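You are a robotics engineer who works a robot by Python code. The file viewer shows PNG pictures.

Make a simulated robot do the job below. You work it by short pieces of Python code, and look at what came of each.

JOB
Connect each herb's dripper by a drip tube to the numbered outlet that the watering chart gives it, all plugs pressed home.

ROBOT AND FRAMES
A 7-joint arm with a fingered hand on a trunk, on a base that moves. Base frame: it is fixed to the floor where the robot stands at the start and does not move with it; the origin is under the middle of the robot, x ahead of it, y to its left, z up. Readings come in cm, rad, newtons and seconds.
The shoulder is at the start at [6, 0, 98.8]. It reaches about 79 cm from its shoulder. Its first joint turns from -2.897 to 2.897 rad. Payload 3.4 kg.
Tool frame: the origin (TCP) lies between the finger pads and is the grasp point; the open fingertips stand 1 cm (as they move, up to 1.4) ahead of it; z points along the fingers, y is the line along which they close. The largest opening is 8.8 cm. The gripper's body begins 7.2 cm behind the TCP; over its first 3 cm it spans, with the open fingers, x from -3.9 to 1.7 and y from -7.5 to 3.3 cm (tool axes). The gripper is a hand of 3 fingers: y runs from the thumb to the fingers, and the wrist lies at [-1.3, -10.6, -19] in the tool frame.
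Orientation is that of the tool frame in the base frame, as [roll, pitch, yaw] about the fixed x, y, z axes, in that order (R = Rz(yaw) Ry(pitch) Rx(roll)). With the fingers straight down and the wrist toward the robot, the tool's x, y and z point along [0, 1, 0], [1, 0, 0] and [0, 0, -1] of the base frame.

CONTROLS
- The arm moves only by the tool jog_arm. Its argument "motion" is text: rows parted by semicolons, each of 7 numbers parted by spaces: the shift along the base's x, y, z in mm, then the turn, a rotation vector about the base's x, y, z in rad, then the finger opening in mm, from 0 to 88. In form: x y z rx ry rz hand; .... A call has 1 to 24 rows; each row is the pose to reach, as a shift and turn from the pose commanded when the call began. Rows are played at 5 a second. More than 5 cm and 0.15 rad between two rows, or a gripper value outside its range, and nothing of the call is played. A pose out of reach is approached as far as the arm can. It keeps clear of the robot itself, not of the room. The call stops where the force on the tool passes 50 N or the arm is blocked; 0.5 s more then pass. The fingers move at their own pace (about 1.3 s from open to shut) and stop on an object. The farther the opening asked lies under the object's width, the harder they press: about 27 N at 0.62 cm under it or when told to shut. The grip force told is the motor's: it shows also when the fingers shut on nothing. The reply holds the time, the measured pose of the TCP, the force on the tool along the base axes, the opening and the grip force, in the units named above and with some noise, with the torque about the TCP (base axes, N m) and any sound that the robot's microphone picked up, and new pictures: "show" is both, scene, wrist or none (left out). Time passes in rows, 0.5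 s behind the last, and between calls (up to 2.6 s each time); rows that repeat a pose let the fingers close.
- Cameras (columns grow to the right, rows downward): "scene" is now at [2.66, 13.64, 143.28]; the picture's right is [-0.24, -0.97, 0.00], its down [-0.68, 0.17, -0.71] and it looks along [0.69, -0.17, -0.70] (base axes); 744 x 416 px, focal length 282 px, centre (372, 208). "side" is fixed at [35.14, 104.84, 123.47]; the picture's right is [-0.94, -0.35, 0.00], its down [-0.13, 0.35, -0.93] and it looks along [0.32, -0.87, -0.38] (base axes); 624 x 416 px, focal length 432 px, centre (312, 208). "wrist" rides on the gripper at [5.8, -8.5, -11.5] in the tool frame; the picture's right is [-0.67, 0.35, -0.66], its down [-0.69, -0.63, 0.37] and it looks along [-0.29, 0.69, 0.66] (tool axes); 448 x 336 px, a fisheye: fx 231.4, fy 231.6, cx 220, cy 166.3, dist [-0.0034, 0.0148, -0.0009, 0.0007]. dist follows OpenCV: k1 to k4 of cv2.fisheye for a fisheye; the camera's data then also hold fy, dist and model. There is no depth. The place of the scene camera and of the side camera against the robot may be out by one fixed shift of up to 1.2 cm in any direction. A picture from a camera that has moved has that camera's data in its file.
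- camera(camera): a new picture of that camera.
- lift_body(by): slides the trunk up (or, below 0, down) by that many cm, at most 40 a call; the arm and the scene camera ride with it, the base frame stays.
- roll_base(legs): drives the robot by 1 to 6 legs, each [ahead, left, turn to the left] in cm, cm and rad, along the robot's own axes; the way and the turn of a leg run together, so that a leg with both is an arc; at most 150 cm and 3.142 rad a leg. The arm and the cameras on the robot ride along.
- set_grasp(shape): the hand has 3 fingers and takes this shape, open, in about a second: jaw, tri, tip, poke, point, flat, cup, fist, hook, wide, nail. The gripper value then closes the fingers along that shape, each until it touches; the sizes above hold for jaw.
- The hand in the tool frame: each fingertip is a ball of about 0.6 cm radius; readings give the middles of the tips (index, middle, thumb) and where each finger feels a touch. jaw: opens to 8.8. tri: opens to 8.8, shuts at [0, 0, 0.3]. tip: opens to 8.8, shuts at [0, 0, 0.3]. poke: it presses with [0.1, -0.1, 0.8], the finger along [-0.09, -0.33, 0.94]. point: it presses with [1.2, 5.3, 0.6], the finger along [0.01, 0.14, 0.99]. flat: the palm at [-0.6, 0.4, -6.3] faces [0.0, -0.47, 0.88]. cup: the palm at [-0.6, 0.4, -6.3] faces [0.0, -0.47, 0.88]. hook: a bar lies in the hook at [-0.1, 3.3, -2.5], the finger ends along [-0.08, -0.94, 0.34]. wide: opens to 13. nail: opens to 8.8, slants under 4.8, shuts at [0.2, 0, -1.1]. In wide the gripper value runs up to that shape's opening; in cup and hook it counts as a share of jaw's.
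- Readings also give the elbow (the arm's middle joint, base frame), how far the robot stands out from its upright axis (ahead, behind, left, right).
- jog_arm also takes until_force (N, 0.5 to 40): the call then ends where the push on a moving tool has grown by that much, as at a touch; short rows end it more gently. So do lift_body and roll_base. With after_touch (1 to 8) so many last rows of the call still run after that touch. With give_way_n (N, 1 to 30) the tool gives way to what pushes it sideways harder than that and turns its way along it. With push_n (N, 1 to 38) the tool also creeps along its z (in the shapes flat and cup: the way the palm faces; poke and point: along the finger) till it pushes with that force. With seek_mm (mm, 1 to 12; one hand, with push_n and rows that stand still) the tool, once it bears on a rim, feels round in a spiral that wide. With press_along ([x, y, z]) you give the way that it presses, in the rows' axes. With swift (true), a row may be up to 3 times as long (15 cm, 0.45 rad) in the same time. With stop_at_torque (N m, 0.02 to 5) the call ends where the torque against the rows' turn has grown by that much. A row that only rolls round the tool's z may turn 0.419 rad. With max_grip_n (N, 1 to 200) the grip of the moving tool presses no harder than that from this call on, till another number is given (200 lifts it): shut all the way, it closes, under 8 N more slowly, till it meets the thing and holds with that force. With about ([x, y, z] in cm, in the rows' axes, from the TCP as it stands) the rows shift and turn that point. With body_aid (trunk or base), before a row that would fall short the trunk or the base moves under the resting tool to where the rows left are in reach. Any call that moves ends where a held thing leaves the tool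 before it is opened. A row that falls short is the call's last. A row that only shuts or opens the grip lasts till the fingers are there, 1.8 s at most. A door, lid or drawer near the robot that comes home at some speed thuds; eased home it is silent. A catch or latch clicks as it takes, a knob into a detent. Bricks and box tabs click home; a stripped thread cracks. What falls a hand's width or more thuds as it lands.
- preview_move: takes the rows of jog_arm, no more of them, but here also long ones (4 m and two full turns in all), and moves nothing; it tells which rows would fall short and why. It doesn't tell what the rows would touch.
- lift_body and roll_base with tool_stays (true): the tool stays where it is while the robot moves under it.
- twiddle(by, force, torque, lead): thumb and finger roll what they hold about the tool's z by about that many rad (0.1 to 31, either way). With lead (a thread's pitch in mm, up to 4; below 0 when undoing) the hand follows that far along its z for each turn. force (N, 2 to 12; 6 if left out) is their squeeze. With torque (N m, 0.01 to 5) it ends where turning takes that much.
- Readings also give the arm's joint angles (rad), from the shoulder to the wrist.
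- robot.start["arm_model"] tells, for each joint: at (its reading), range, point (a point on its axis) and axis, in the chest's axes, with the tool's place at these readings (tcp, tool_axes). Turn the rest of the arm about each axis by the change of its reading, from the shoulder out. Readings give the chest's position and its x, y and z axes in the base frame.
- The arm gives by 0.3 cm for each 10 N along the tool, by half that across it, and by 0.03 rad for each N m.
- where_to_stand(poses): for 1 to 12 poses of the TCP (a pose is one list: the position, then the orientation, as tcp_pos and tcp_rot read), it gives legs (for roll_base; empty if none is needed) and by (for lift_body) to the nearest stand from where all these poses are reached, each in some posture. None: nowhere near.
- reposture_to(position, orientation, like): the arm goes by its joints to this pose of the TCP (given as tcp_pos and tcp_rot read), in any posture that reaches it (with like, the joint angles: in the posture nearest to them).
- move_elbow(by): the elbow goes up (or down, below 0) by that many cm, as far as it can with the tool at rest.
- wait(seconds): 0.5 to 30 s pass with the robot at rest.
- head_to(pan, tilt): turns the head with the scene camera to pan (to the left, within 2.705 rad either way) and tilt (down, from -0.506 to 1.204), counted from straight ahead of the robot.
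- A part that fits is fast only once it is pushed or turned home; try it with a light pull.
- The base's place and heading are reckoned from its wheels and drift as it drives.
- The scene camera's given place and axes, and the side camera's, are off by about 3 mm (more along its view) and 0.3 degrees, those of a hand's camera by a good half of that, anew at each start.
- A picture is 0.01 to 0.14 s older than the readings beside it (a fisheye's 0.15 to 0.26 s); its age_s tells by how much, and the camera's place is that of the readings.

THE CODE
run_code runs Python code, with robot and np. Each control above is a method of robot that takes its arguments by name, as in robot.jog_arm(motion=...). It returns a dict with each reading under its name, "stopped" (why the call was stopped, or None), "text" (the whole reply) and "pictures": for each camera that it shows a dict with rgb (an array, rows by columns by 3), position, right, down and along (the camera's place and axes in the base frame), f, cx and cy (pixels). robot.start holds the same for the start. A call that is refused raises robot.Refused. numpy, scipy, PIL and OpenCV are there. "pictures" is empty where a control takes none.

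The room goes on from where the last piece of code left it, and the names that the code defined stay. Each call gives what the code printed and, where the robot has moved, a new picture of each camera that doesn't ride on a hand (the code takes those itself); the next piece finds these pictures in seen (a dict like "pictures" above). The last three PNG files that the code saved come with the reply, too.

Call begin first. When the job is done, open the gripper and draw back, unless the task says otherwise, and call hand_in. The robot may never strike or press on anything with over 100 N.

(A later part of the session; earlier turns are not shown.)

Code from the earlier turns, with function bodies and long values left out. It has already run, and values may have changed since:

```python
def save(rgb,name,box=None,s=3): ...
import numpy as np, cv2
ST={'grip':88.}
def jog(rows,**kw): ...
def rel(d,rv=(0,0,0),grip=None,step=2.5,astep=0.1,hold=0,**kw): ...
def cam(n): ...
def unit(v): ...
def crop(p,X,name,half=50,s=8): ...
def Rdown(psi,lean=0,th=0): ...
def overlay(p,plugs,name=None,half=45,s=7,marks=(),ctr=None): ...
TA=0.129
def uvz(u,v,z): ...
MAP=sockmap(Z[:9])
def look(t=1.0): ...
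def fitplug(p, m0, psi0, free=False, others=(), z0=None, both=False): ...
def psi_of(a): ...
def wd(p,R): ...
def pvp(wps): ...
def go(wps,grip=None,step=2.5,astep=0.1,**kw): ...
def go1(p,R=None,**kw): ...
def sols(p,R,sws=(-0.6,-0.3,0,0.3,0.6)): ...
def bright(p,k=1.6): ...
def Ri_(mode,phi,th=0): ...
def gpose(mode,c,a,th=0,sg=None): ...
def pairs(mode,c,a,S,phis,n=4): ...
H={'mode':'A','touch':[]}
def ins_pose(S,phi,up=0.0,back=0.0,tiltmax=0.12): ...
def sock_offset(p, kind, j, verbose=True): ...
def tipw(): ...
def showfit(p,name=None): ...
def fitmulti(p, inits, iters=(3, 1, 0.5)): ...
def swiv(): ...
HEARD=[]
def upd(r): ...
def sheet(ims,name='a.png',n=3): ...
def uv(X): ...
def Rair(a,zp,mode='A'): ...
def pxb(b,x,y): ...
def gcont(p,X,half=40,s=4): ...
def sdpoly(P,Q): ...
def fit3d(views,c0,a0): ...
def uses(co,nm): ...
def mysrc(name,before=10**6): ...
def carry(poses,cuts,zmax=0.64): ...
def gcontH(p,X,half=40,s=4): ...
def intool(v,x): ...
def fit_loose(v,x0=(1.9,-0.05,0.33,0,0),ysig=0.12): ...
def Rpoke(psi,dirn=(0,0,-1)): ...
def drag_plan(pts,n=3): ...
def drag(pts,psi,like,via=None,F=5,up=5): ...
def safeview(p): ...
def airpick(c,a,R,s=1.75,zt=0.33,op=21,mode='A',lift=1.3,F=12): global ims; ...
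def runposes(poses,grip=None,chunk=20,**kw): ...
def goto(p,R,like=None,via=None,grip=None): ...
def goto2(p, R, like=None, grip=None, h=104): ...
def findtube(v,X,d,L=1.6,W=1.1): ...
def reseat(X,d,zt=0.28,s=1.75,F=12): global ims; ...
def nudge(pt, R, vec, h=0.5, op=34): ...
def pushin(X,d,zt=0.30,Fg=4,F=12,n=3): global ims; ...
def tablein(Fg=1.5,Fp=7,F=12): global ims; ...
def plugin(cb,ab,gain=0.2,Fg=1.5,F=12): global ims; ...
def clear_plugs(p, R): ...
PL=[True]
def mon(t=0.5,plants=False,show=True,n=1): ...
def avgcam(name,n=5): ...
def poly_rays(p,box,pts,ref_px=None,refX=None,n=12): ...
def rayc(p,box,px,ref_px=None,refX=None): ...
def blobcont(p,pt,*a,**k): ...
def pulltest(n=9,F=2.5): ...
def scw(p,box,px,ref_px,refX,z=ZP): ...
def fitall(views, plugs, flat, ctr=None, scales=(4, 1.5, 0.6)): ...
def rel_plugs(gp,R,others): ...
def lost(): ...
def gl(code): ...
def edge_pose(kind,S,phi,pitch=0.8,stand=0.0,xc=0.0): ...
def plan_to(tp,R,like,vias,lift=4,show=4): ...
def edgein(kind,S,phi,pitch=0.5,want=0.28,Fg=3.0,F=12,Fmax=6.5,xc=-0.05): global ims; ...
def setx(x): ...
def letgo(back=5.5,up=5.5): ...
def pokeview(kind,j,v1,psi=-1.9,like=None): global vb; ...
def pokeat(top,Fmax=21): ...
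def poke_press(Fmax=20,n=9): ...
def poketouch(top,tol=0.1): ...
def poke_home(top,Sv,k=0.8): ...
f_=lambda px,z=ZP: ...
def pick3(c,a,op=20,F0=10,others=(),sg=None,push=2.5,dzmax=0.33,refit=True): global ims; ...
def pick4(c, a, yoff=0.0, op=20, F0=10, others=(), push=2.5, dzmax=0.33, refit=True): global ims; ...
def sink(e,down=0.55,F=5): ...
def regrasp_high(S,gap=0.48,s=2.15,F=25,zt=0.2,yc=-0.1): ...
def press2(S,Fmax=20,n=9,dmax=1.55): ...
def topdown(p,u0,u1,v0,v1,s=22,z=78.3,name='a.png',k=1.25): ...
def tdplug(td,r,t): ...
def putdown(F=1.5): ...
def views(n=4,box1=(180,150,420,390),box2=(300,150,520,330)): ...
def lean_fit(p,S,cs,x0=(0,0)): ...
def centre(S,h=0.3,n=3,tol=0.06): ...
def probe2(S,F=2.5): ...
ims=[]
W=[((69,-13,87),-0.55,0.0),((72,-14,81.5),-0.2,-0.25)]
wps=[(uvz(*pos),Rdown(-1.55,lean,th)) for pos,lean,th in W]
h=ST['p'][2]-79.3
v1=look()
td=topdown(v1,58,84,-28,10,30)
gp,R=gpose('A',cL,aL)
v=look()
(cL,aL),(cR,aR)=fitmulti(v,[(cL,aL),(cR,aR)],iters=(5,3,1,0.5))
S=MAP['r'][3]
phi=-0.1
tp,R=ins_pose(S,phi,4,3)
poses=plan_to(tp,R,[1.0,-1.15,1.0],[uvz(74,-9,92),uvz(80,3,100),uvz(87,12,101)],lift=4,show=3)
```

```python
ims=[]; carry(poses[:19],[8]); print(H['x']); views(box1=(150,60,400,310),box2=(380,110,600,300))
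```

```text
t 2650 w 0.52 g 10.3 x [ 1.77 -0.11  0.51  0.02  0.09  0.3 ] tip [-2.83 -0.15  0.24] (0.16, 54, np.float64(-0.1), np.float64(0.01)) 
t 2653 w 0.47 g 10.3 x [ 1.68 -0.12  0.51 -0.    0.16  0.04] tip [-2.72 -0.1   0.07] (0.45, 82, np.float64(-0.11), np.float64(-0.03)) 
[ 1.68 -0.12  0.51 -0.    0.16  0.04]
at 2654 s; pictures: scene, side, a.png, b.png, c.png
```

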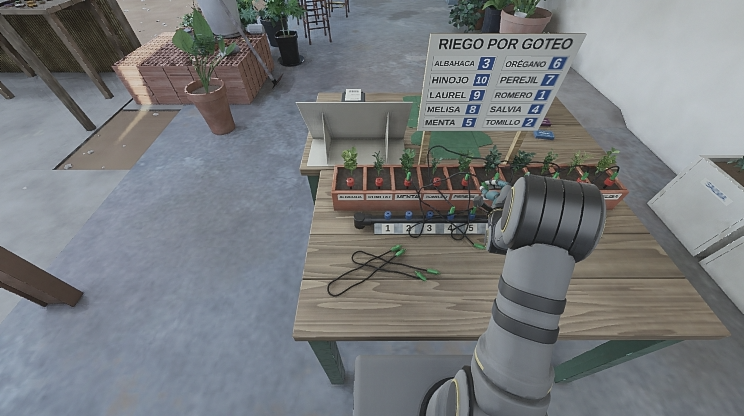

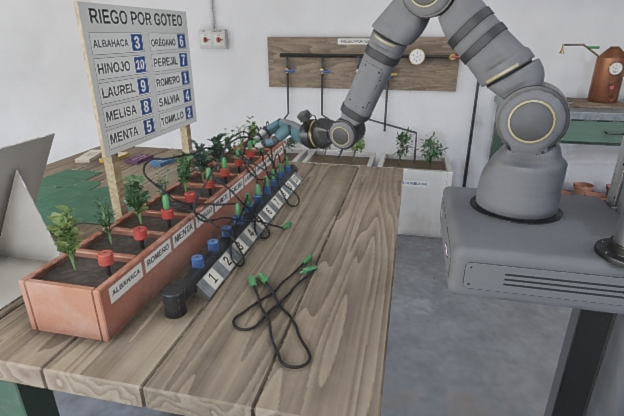

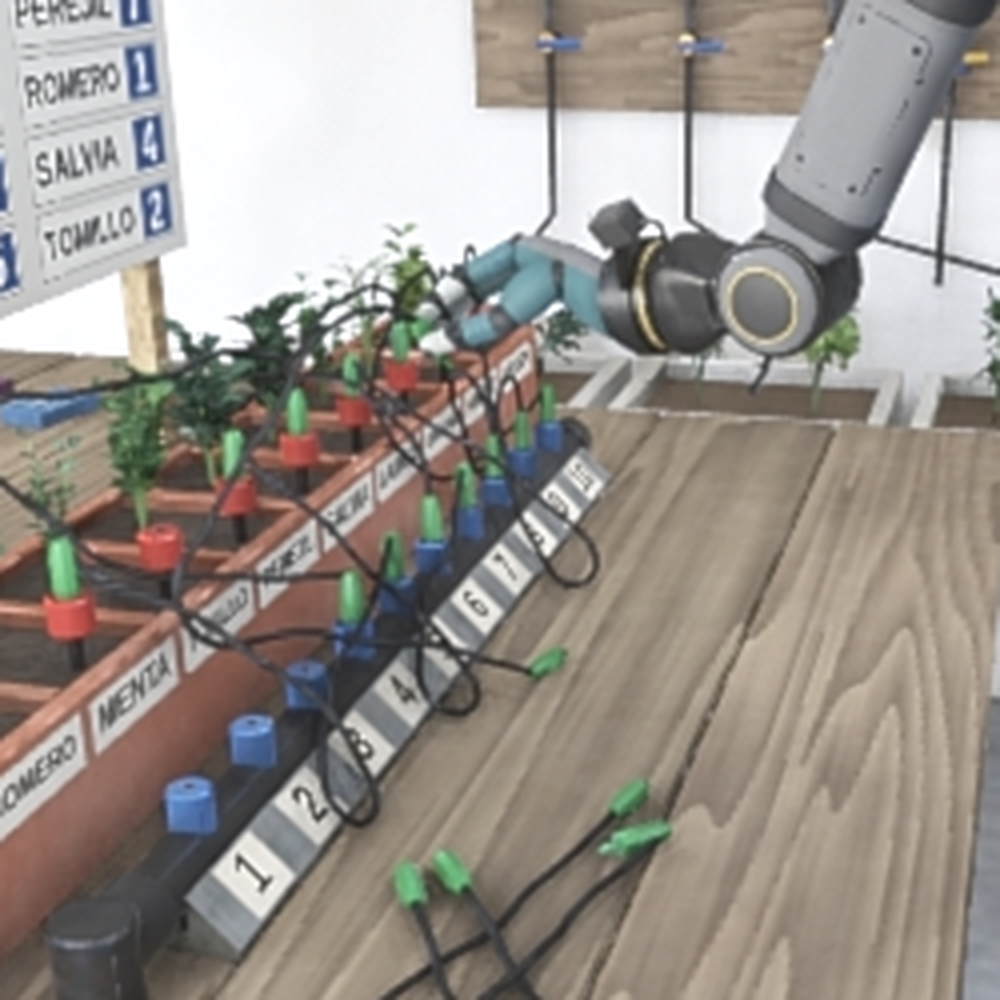

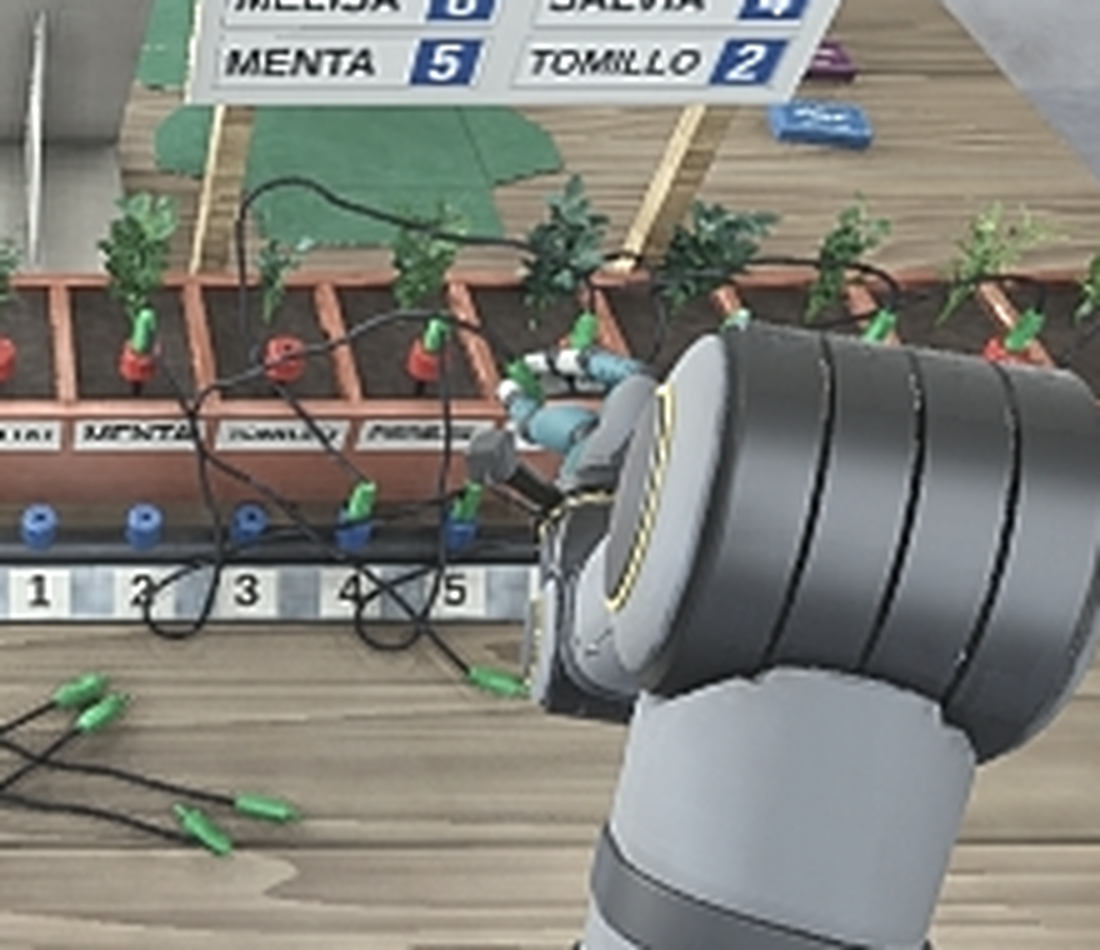

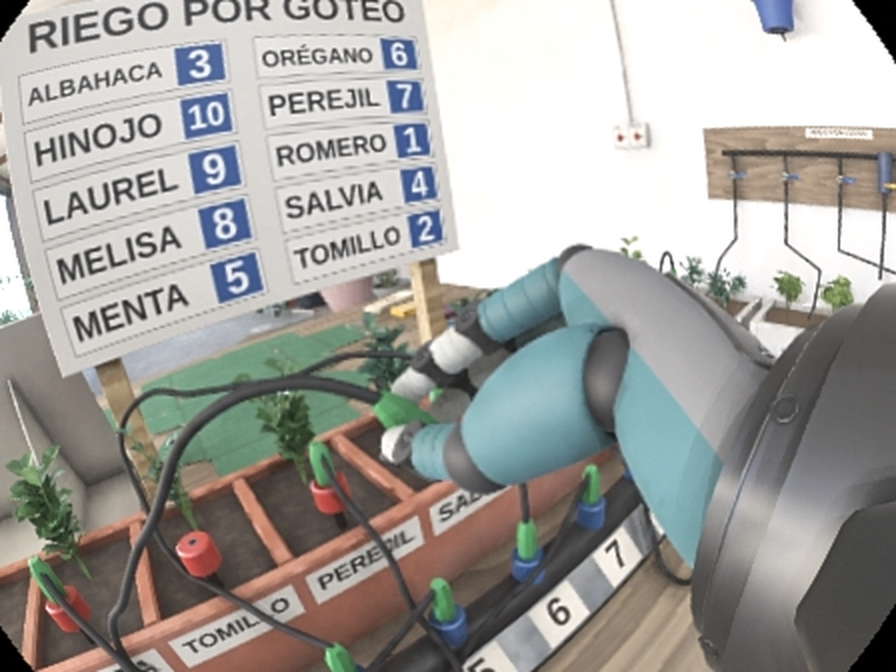

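```python
back=poses[:18][::-1]; runposes(back); mon(0.5); lost(); print(uv(ST['p']),ST['q']); views(box1=(200,130,430,330),box2=(380,150,600,330))
```

```text
t 2661 w 0.62 g 10.8 x [ 1.75 -0.13  0.5   0.    0.16  0.21] tip [-2.79 -0.13  0.06] (0.18, 55, np.float64(-0.12), np.float64(-0.02)) 
[ 72.36 -14.25  82.08] [ 0.49  1.1  -0.46  1.38 -1.52 -0.56  1.45]
at 2661 s; pictures: scene, side, a.png, b.png, c.png
```

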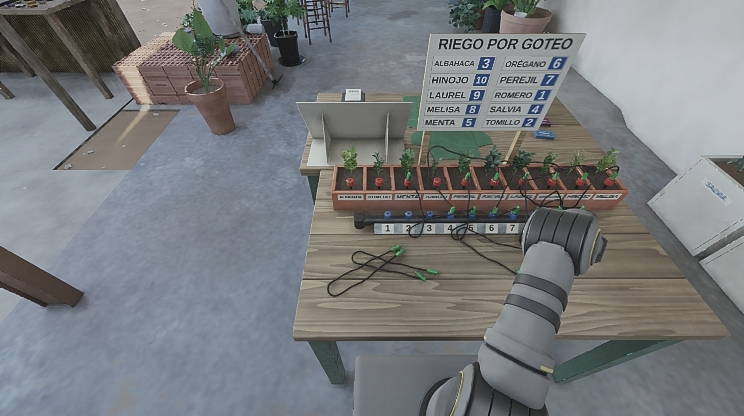

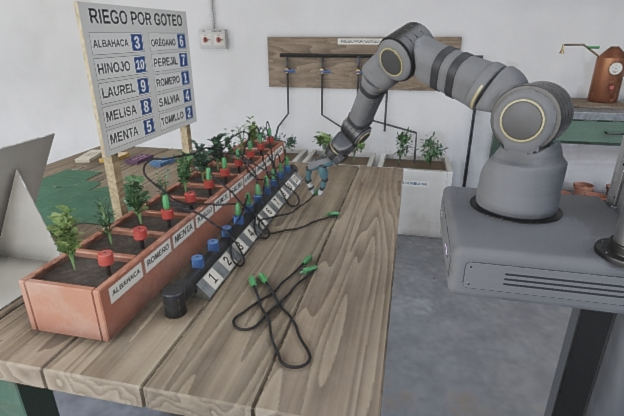

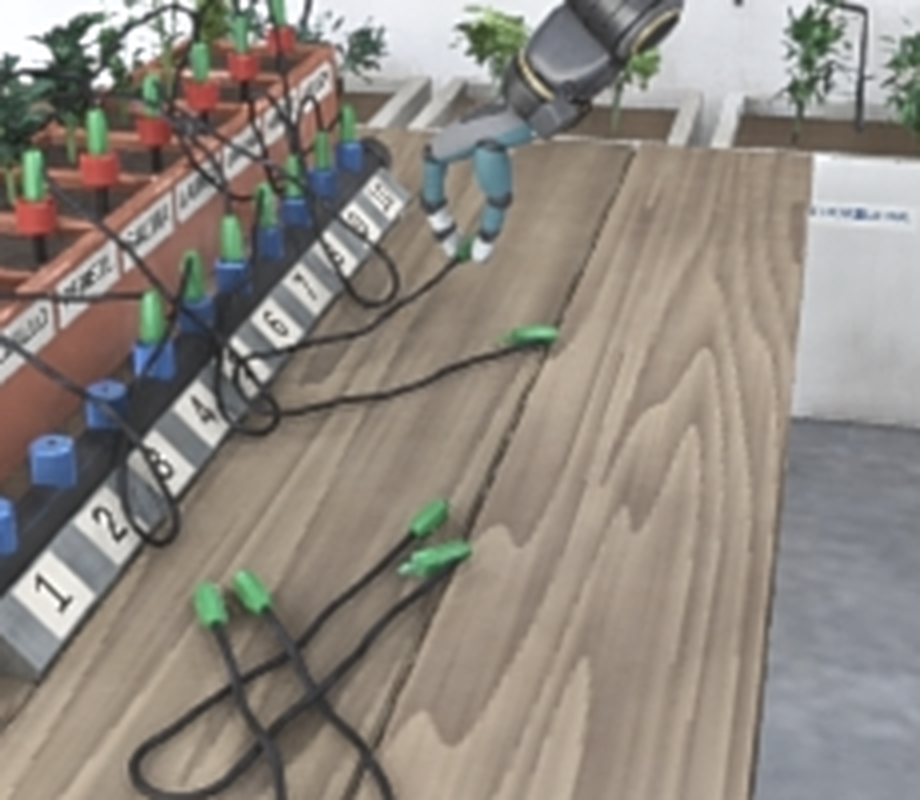

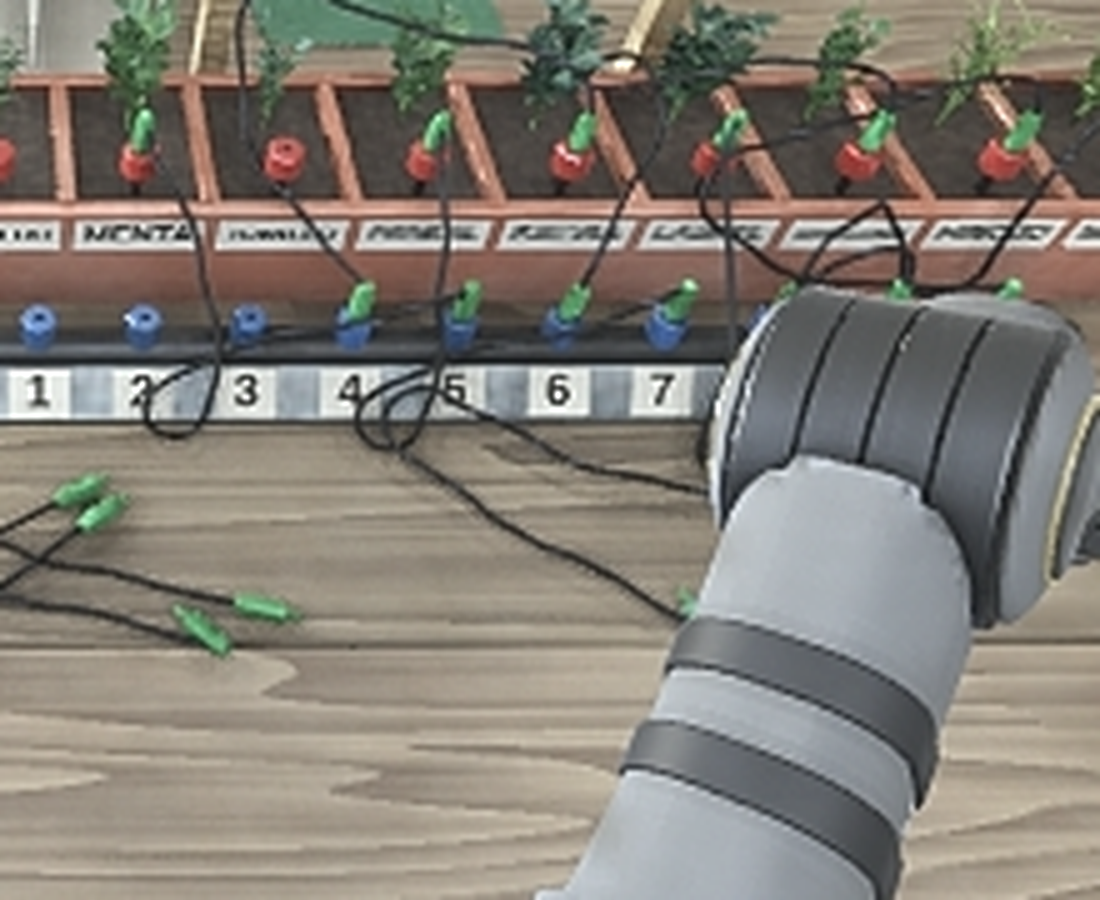

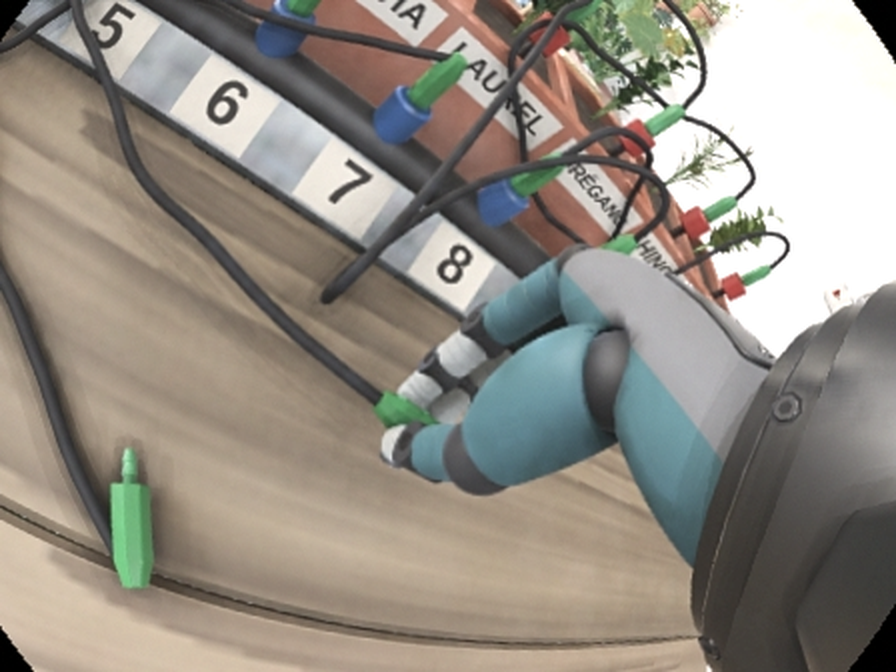

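```python
R=Rdown(-1.6,0); wps=[(uvz(68,-21,81.5),R)]; print(wd(*wps[0])); go(wps,step=1.3); look(0.6)
ps=cam('side'); ims=[np.asarray(bright(ps,1.3)['rgb'])[170:290,240:380]]
go([(uvz(68.5,-12,81),Rdown(-1.5,0))],step=1.0); mon(0.5); lost(); views(box1=(220,150,400,300),box2=(400,190,600,330))
```

```text
52.66190920087814
t 2667 w 0.60 g 9.7 x [ 1.8  -0.12  0.48 -0.02  0.28  0.2 ] tip [-2.77 -0.08 -0.3 ] (0.29, 56, np.float64(-0.11), np.float64(-0.03))
at 2667 s; pictures: scene, side, a.png, b.png, c.png
```

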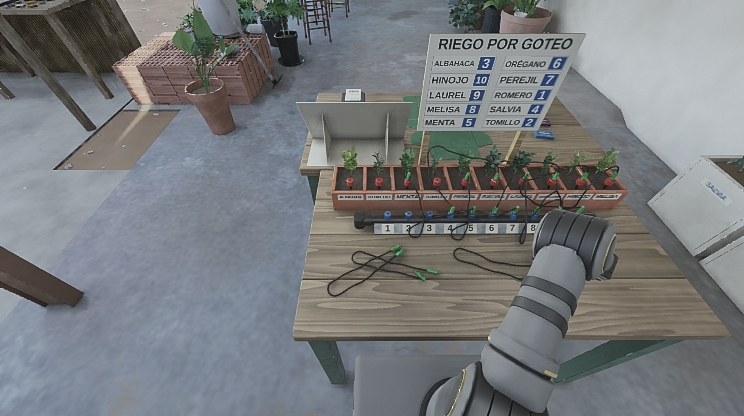

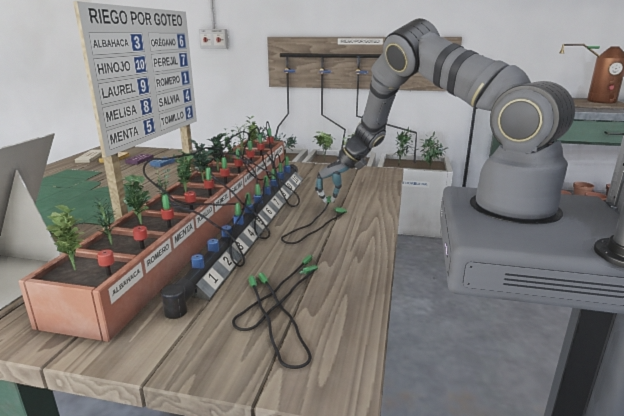

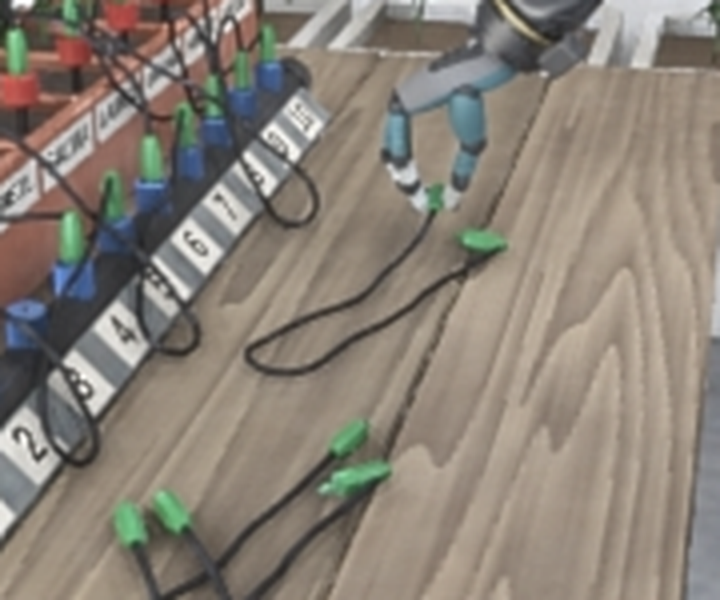

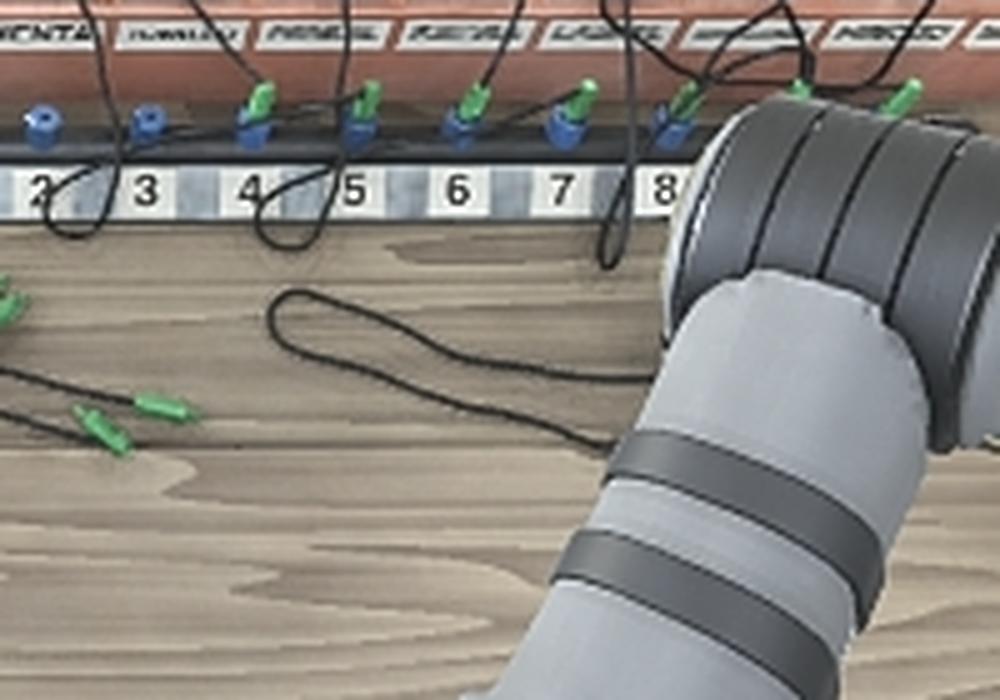

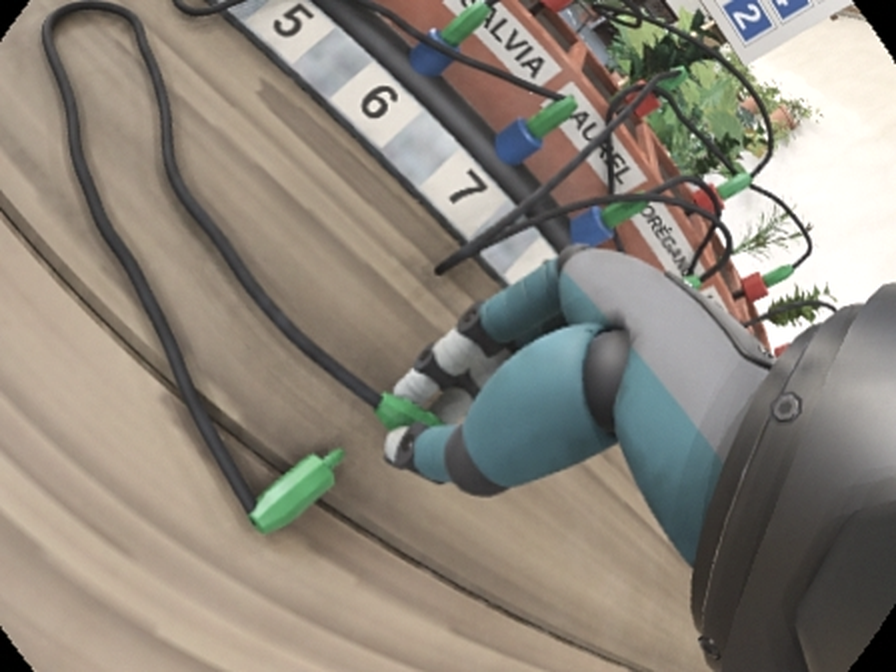

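```python
go([(uvz(73.5,-9,81),Rdown(-1.35,0))],step=1.0); look(0.5); putdown(); go1(uvz(69,-17,88),Rdown(-1.5,0.0),grip=22); v1=look(); td=topdown(v1,58,84,-24,14,30); print(ST['q'],HEARD[-1])
```

```text
put True 78.96203001864025 [0.04, -0.39, 0.93]
[ 0.58  1.04 -0.57  1.29 -1.73 -0.9   1.43] (2462.9, 'snap')
at 2679 s; pictures: scene, side, a.png
```

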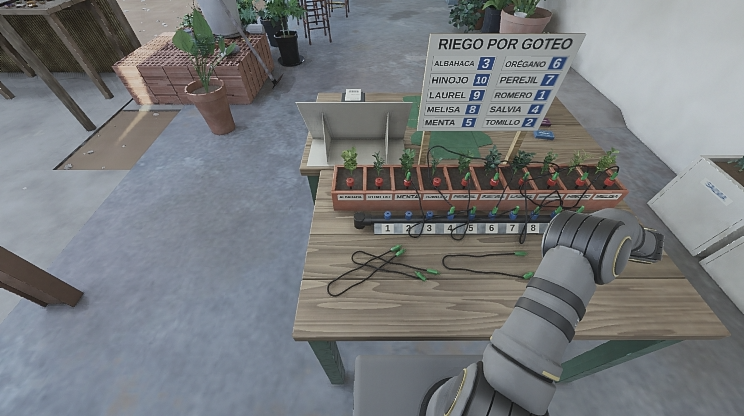

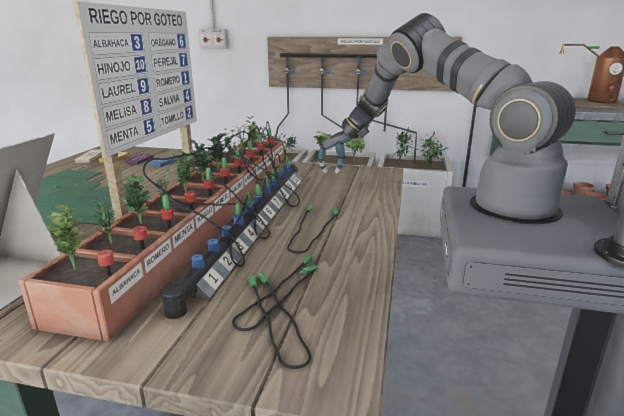

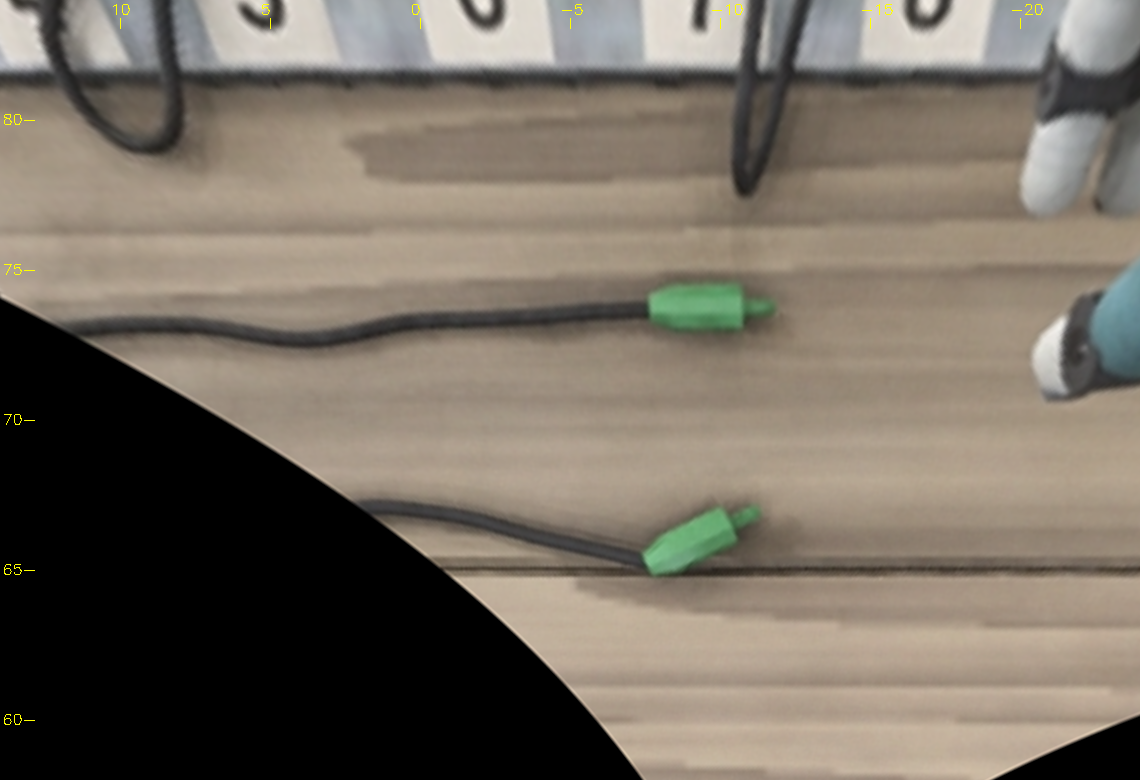

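```python
cR,aR=tdplug(td,(648,564),(761,512))
gp,R=gpose('A',cR,aR); print([(s[0],s[1]) for s in sols(gp,R,(-0.5,0))]); go1(gp+aR*1.5+[0,0,4.5],R,grip=22); v=look(); print(ST['q'],swiv())
cR,aR,rms,fr=fitplug(v,cR-aR*1.5,psi_of(aR)); print(uv(cR),psi_of(aR),rms,fr)
c,a=pick4(cR,aR,yoff=0.0,op=20,F0=10); sheet(ims+[showfit(ST['w'])],n=2); print(H['x'],ST['q'])
S=MAP['r'][3]; phi=-0.1; tp,R=ins_pose(S,phi,4,3)
poses=plan_to(tp,R,[1.0,-1.15,1.0],[uvz(69,-5,92),uvz(77,5,100),uvz(86,13,101)],lift=4,show=4)
```

```text
[(array([ 0.55,  1.17, -0.52,  1.41,  1.47,  1.06, -2.26]), -0.5), (array([ 0.55,  1.17, -0.52,  1.41, -1.67, -1.06,  0.88]), -0.5), (array([ 0.92,  1.08,  0.  ,  1.41,  0.99,  0.78, -2.14]), 0), (array([ 0.92,  1.08,  0.  ,  1.41, -2.15, -0.78,  1.  ]), 0)]
[ 0.59  1.08 -0.49  1.37 -1.8  -1.07  1.  ] -0.43905415739866677
[ 66.43 -10.28  78.57] -0.9909718186896986 0.11856472842294422 1.0
multi [([67.22, -2.19], -1.02)] 0.23
down dz 0.11 tool [-1.59 -0.07  0.41] [-0.29, 0.16, 0.59] [None, [-0.59, 1.47, 1.02], None] None
shut 0.6 9.6 [[0.48, 0.6, 0.55], [-1.04, 0.55, 0.2], [0.0, -0.7, 0.28]] None
t 2692 w 0.59 g 10.4 x [ 1.71 -0.13  0.48  0.02  0.07  0.3 ] tip [-2.78 -0.18  0.28] (0.17, 56, np.float64(-0.12), np.float64(0.01)) 
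t 2693 w 0.59 g 10.1 x [ 1.73 -0.12  0.51  0.01  0.06  0.23] tip [-2.81 -0.14  0.33] (0.2, 56, np.float64(-0.11), np.float64(-0.02)) 
[ 1.73 -0.12  0.51  0.01  0.06  0.23] [ 0.6   1.12 -0.46  1.42 -1.76 -1.04  0.9 ]
0 [66.35 -0.66 81.71] plug [ 0.53 -0.84  0.07] low 80.7 [ 0.58  1.07 -0.48  1.45 -1.76 -1.04  0.9 ]
4 [67.16  0.56 86.62] plug [ 0.34 -0.94  0.04] low 85.6 [ 0.55  0.91 -0.5   1.66 -1.57 -1.05  0.91]
8 [68.7   2.99 90.92] plug [ 0.01 -0.99 -0.16] low 88.9 [ 0.51  0.77 -0.48  1.92 -1.18 -1.08  0.94]
12 [71.6   7.68 95.  ] plug [-0.14 -0.93 -0.35] low 92.3 [ 0.38  0.66 -0.46  2.11 -0.82 -1.1   0.96]
16 [74.95 13.14 99.  ] plug [-0.18 -0.84 -0.52] low 96.0 [ 0.21  0.58 -0.41  2.2  -0.48 -1.12  0.98]
20 [ 79.19  18.39 100.43] plug [-0.19 -0.7  -0.69] low 97.6 [ 0.1   0.64 -0.28  2.15 -0.11 -1.14  1.01]
24 [ 83.73  23.56 101.  ] plug [-0.16 -0.5  -0.85] low 96.0 [-0.01  0.76 -0.15  1.97  0.28 -1.16  1.03]
28 [86.93 25.51 98.88] plug [-0.15 -0.24 -0.96] low 92.9 [-0.08  0.95 -0.05  1.71  0.67 -1.18  1.06]
31 [89.33 26.98 97.28] plug [-0.06  0.   -1.  ] low 91.0 [-0.13  1.12  0.    1.41  0.96 -1.2   1.08]
clear 3.7
every row is in reach 32
at 2693 s; pictures: scene, side, a.png
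```

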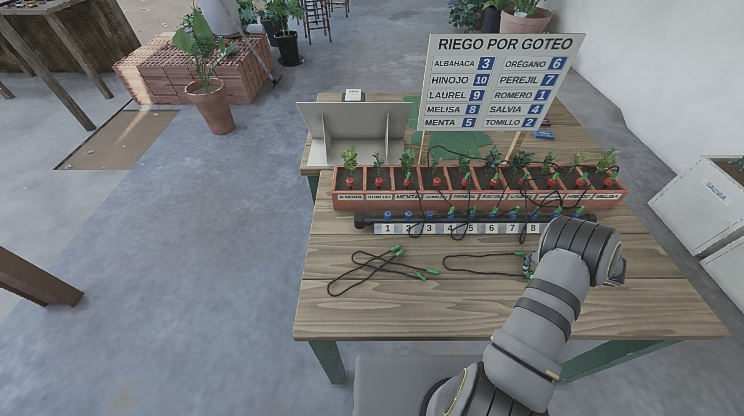

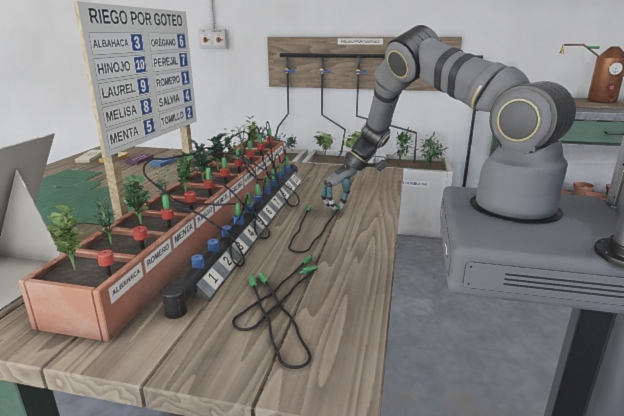

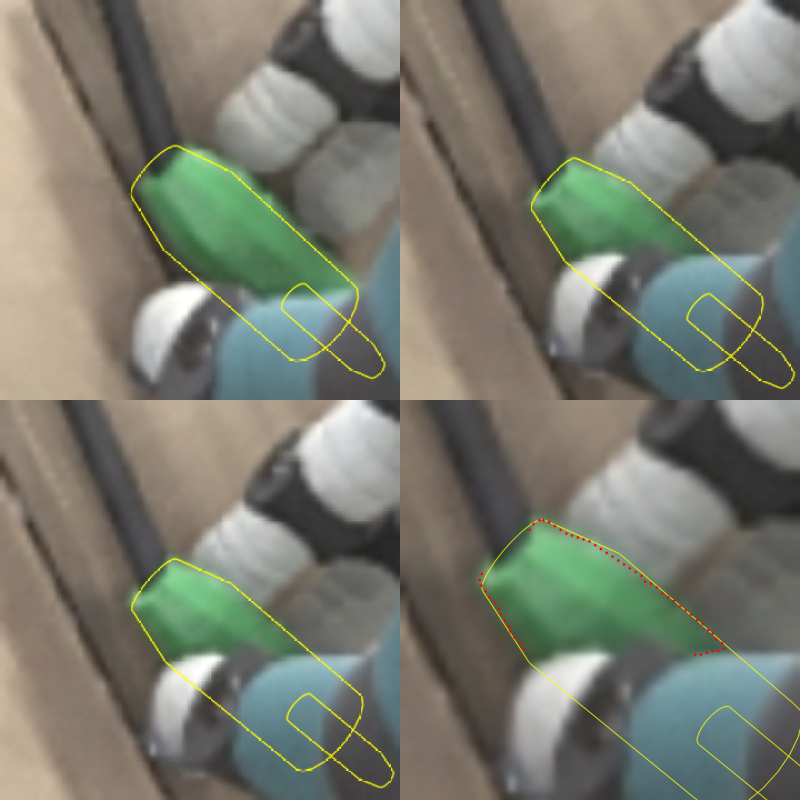

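```python
ims=[]; carry(poses[:21],[10]); xk=H['x'][:5].copy(); print(H['x']); views(box1=(170,90,400,300),box2=(390,130,590,300))
```

```text
t 2696 w 0.58 g 10.3 x [ 1.67 -0.15  0.51  0.01  0.01  0.25] tip [-2.75 -0.18  0.47] (0.33, 55, np.float64(-0.14), np.float64(-0.02)) 
t 2699 w 0.44 g 9.9 x [ 1.39 -0.17  0.55 -0.02  0.26 -0.01] tip [-2.4  -0.12 -0.06] (2.72, 133, np.float64(-0.17), np.float64(-0.04)) 
[ 1.39 -0.17  0.55 -0.02  0.26 -0.01]
at 2700 s; pictures: scene, side, a.png, b.png, c.png
```

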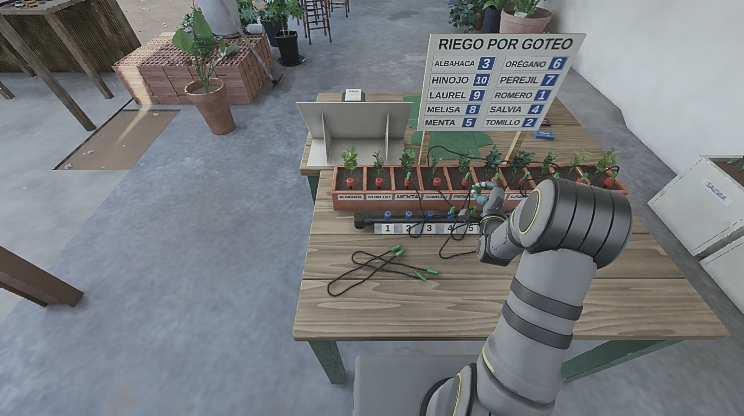

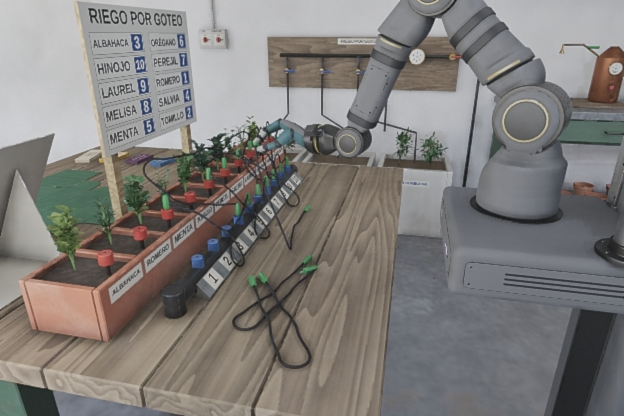

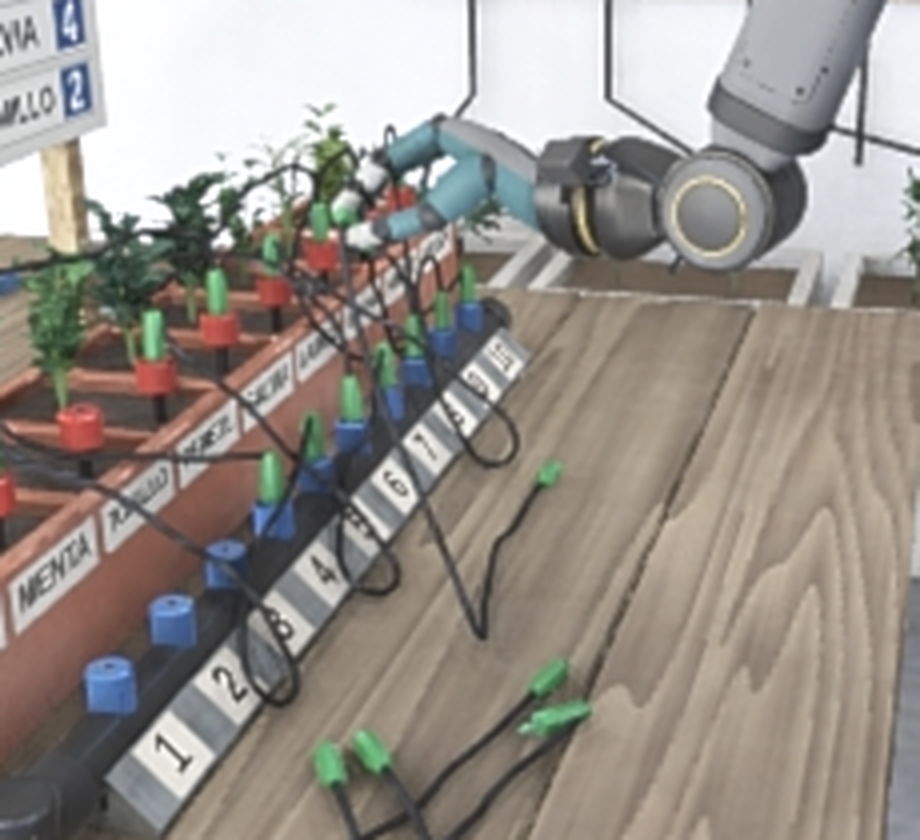

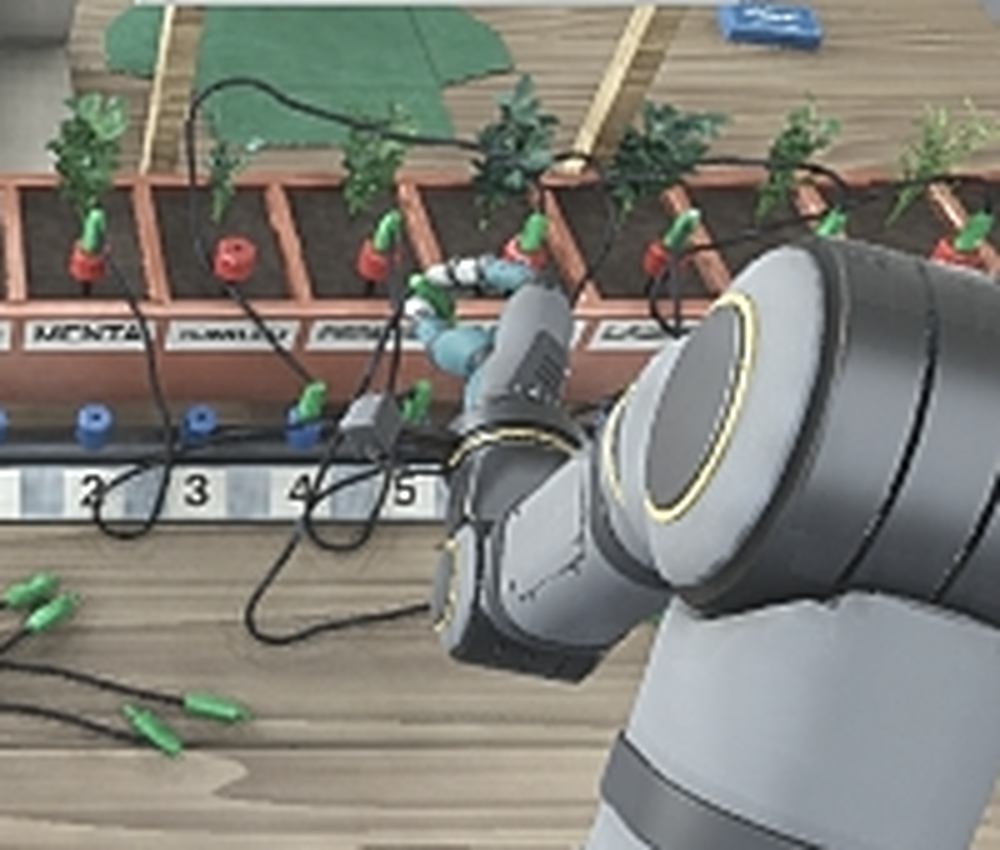

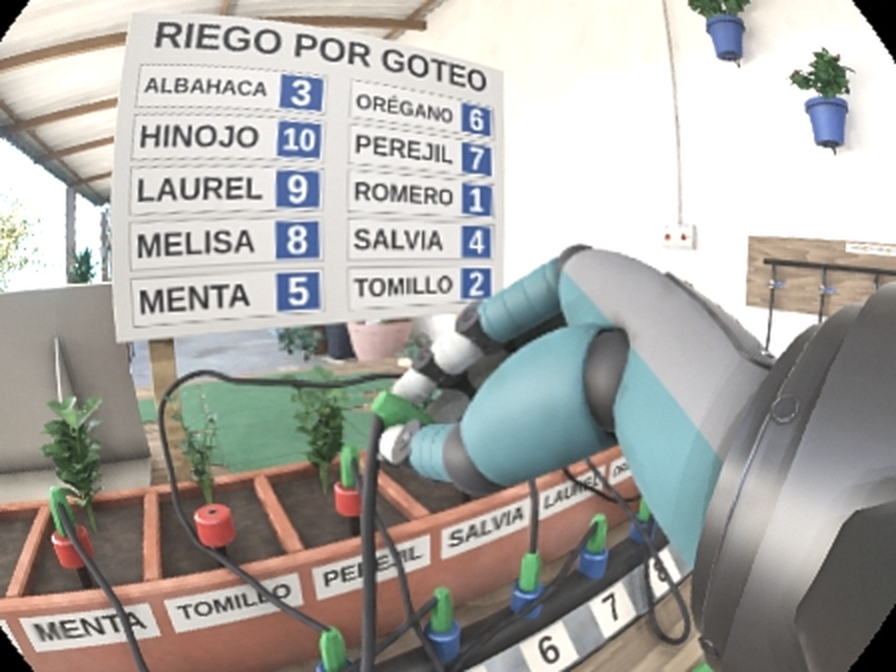

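```python
xk=np.array([1.67,-0.15,0.52,0.01,0.02]); setx(xk); PL[0]=True; ims=[intool(ST['w'],xk)]
runposes(poses[21:]); p=look(0.7); print(ST['r']['width'],ST['r'].get('touch')); ims.append(intool(p,xk)); d=sock_offset(p,'r',3)
ps=avgcam('side',5); crop(bright(ps,1.2),S+[0,0,4],'a.png',45,10); save(bright(p,1.3)['rgb'],'c.png',None,2); sheet(ims,'b.png',n=2)
```

```text
0.46 [[0.57, 0.45, 0.37], [-0.88, 0.5, 0.31], [-0.08, -0.83, 0.34]]
   offset [-0.    0.06  0.01] holes ['r3'] outlines ['b2', 'r3'] 0.18
at 2707 s; pictures: scene, side, a.png, c.png, b.png
```

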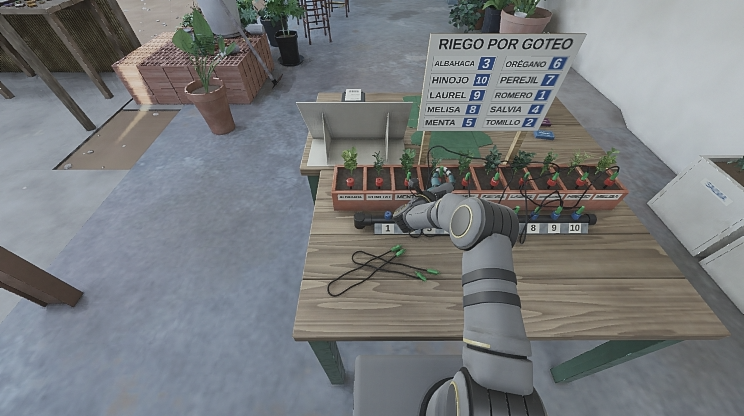

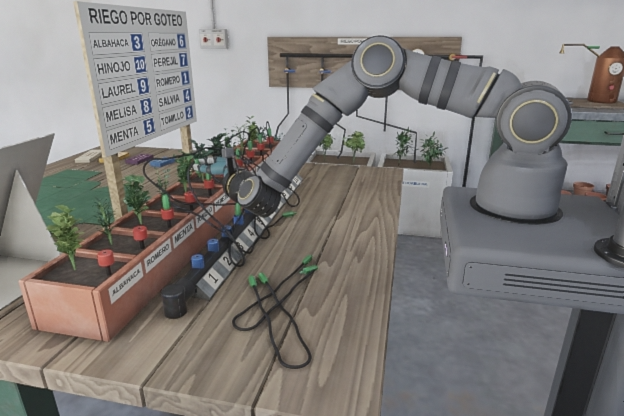

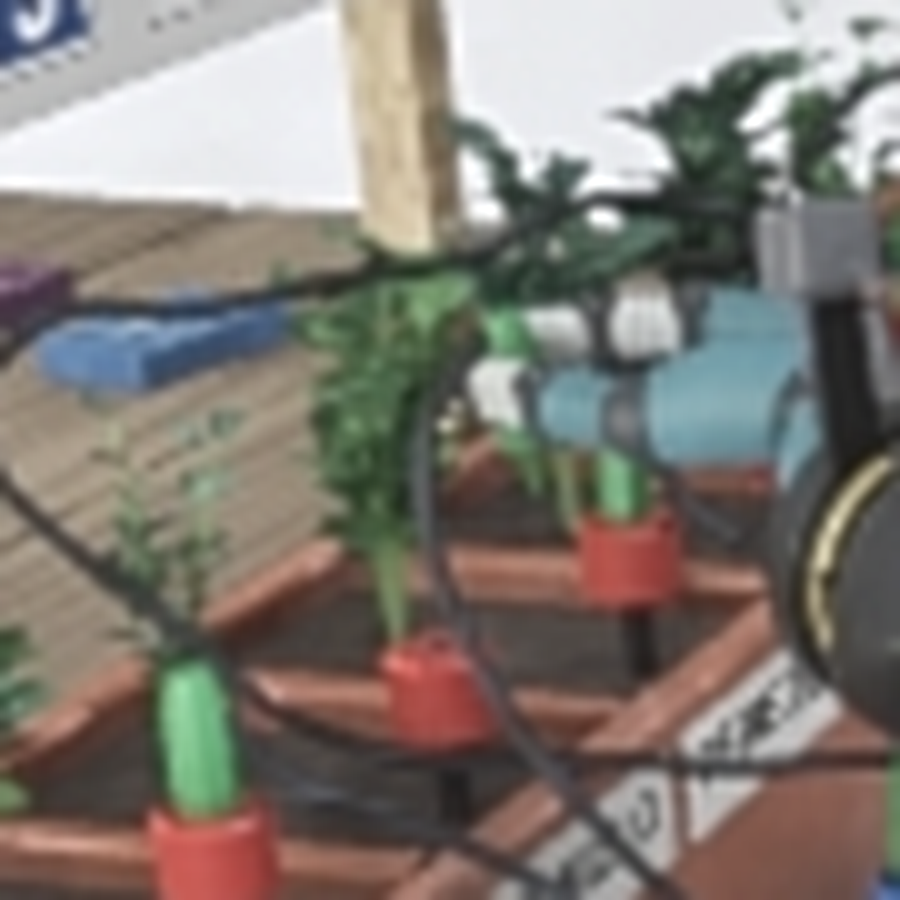

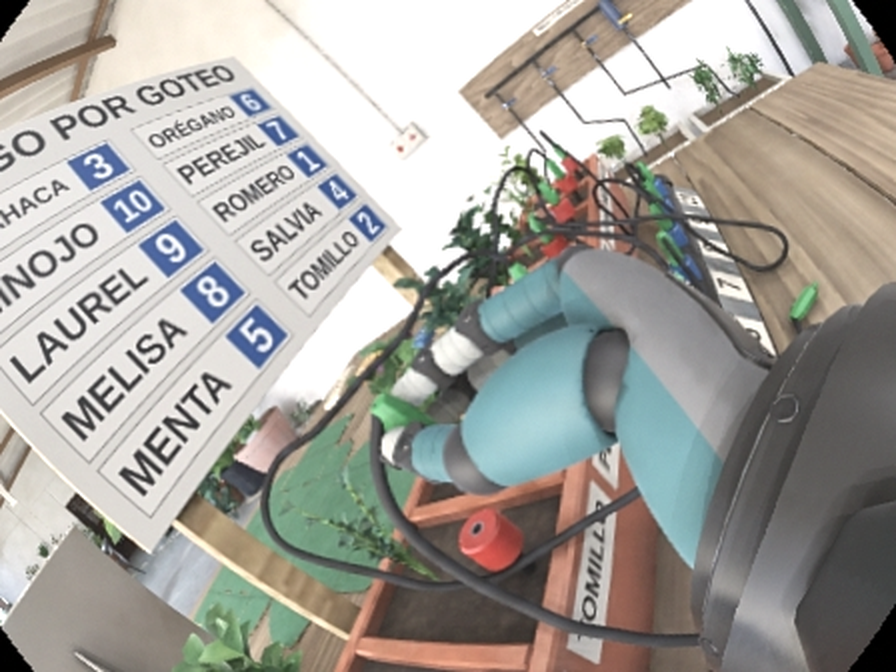

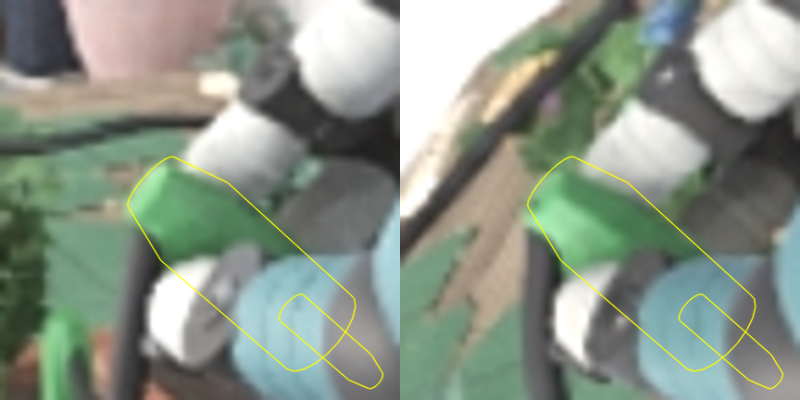

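```python
xk=np.array([1.67,-0.17,0.55,0.0,0.08]); setx(xk); S=MAP['r'][3]+d
tp,R=ins_pose(S,phi,2.2); tp2,_=ins_pose(S,phi,0.7); print(uv(R[:,2]),clear_plugs(tp2-[0,0,1.3],R))
go([(tp,R)],step=1.0); p=look(0.6); d2=sock_offset(p,'r',3); go([(tp2,R)],step=0.6); p=look(0.8); print(ST['r']['width'],ST['r']['mean force'],tipw()-S)
ps=avgcam('side',6); crop(bright(ps,1.2),S,'a.png',20,20); crop(bright(p,1.3),S+[0,0,1],'c.png',80,5); sheet([intool(p,xk)],'b.png',n=1)
```

```text
[ 1.  -0.1  0. ] (np.float64(1.91), ('b', 3, 3.0))
   offset [-0.03  0.02 -0.07] holes ['r3'] outlines ['b2', 'b3', 'r3'] 0.66
0.46 [-0.03, -0.21, 0.13] [-0.02  0.21  0.79]
at 2713 s; pictures: scene, side, a.png, c.png, b.png
```

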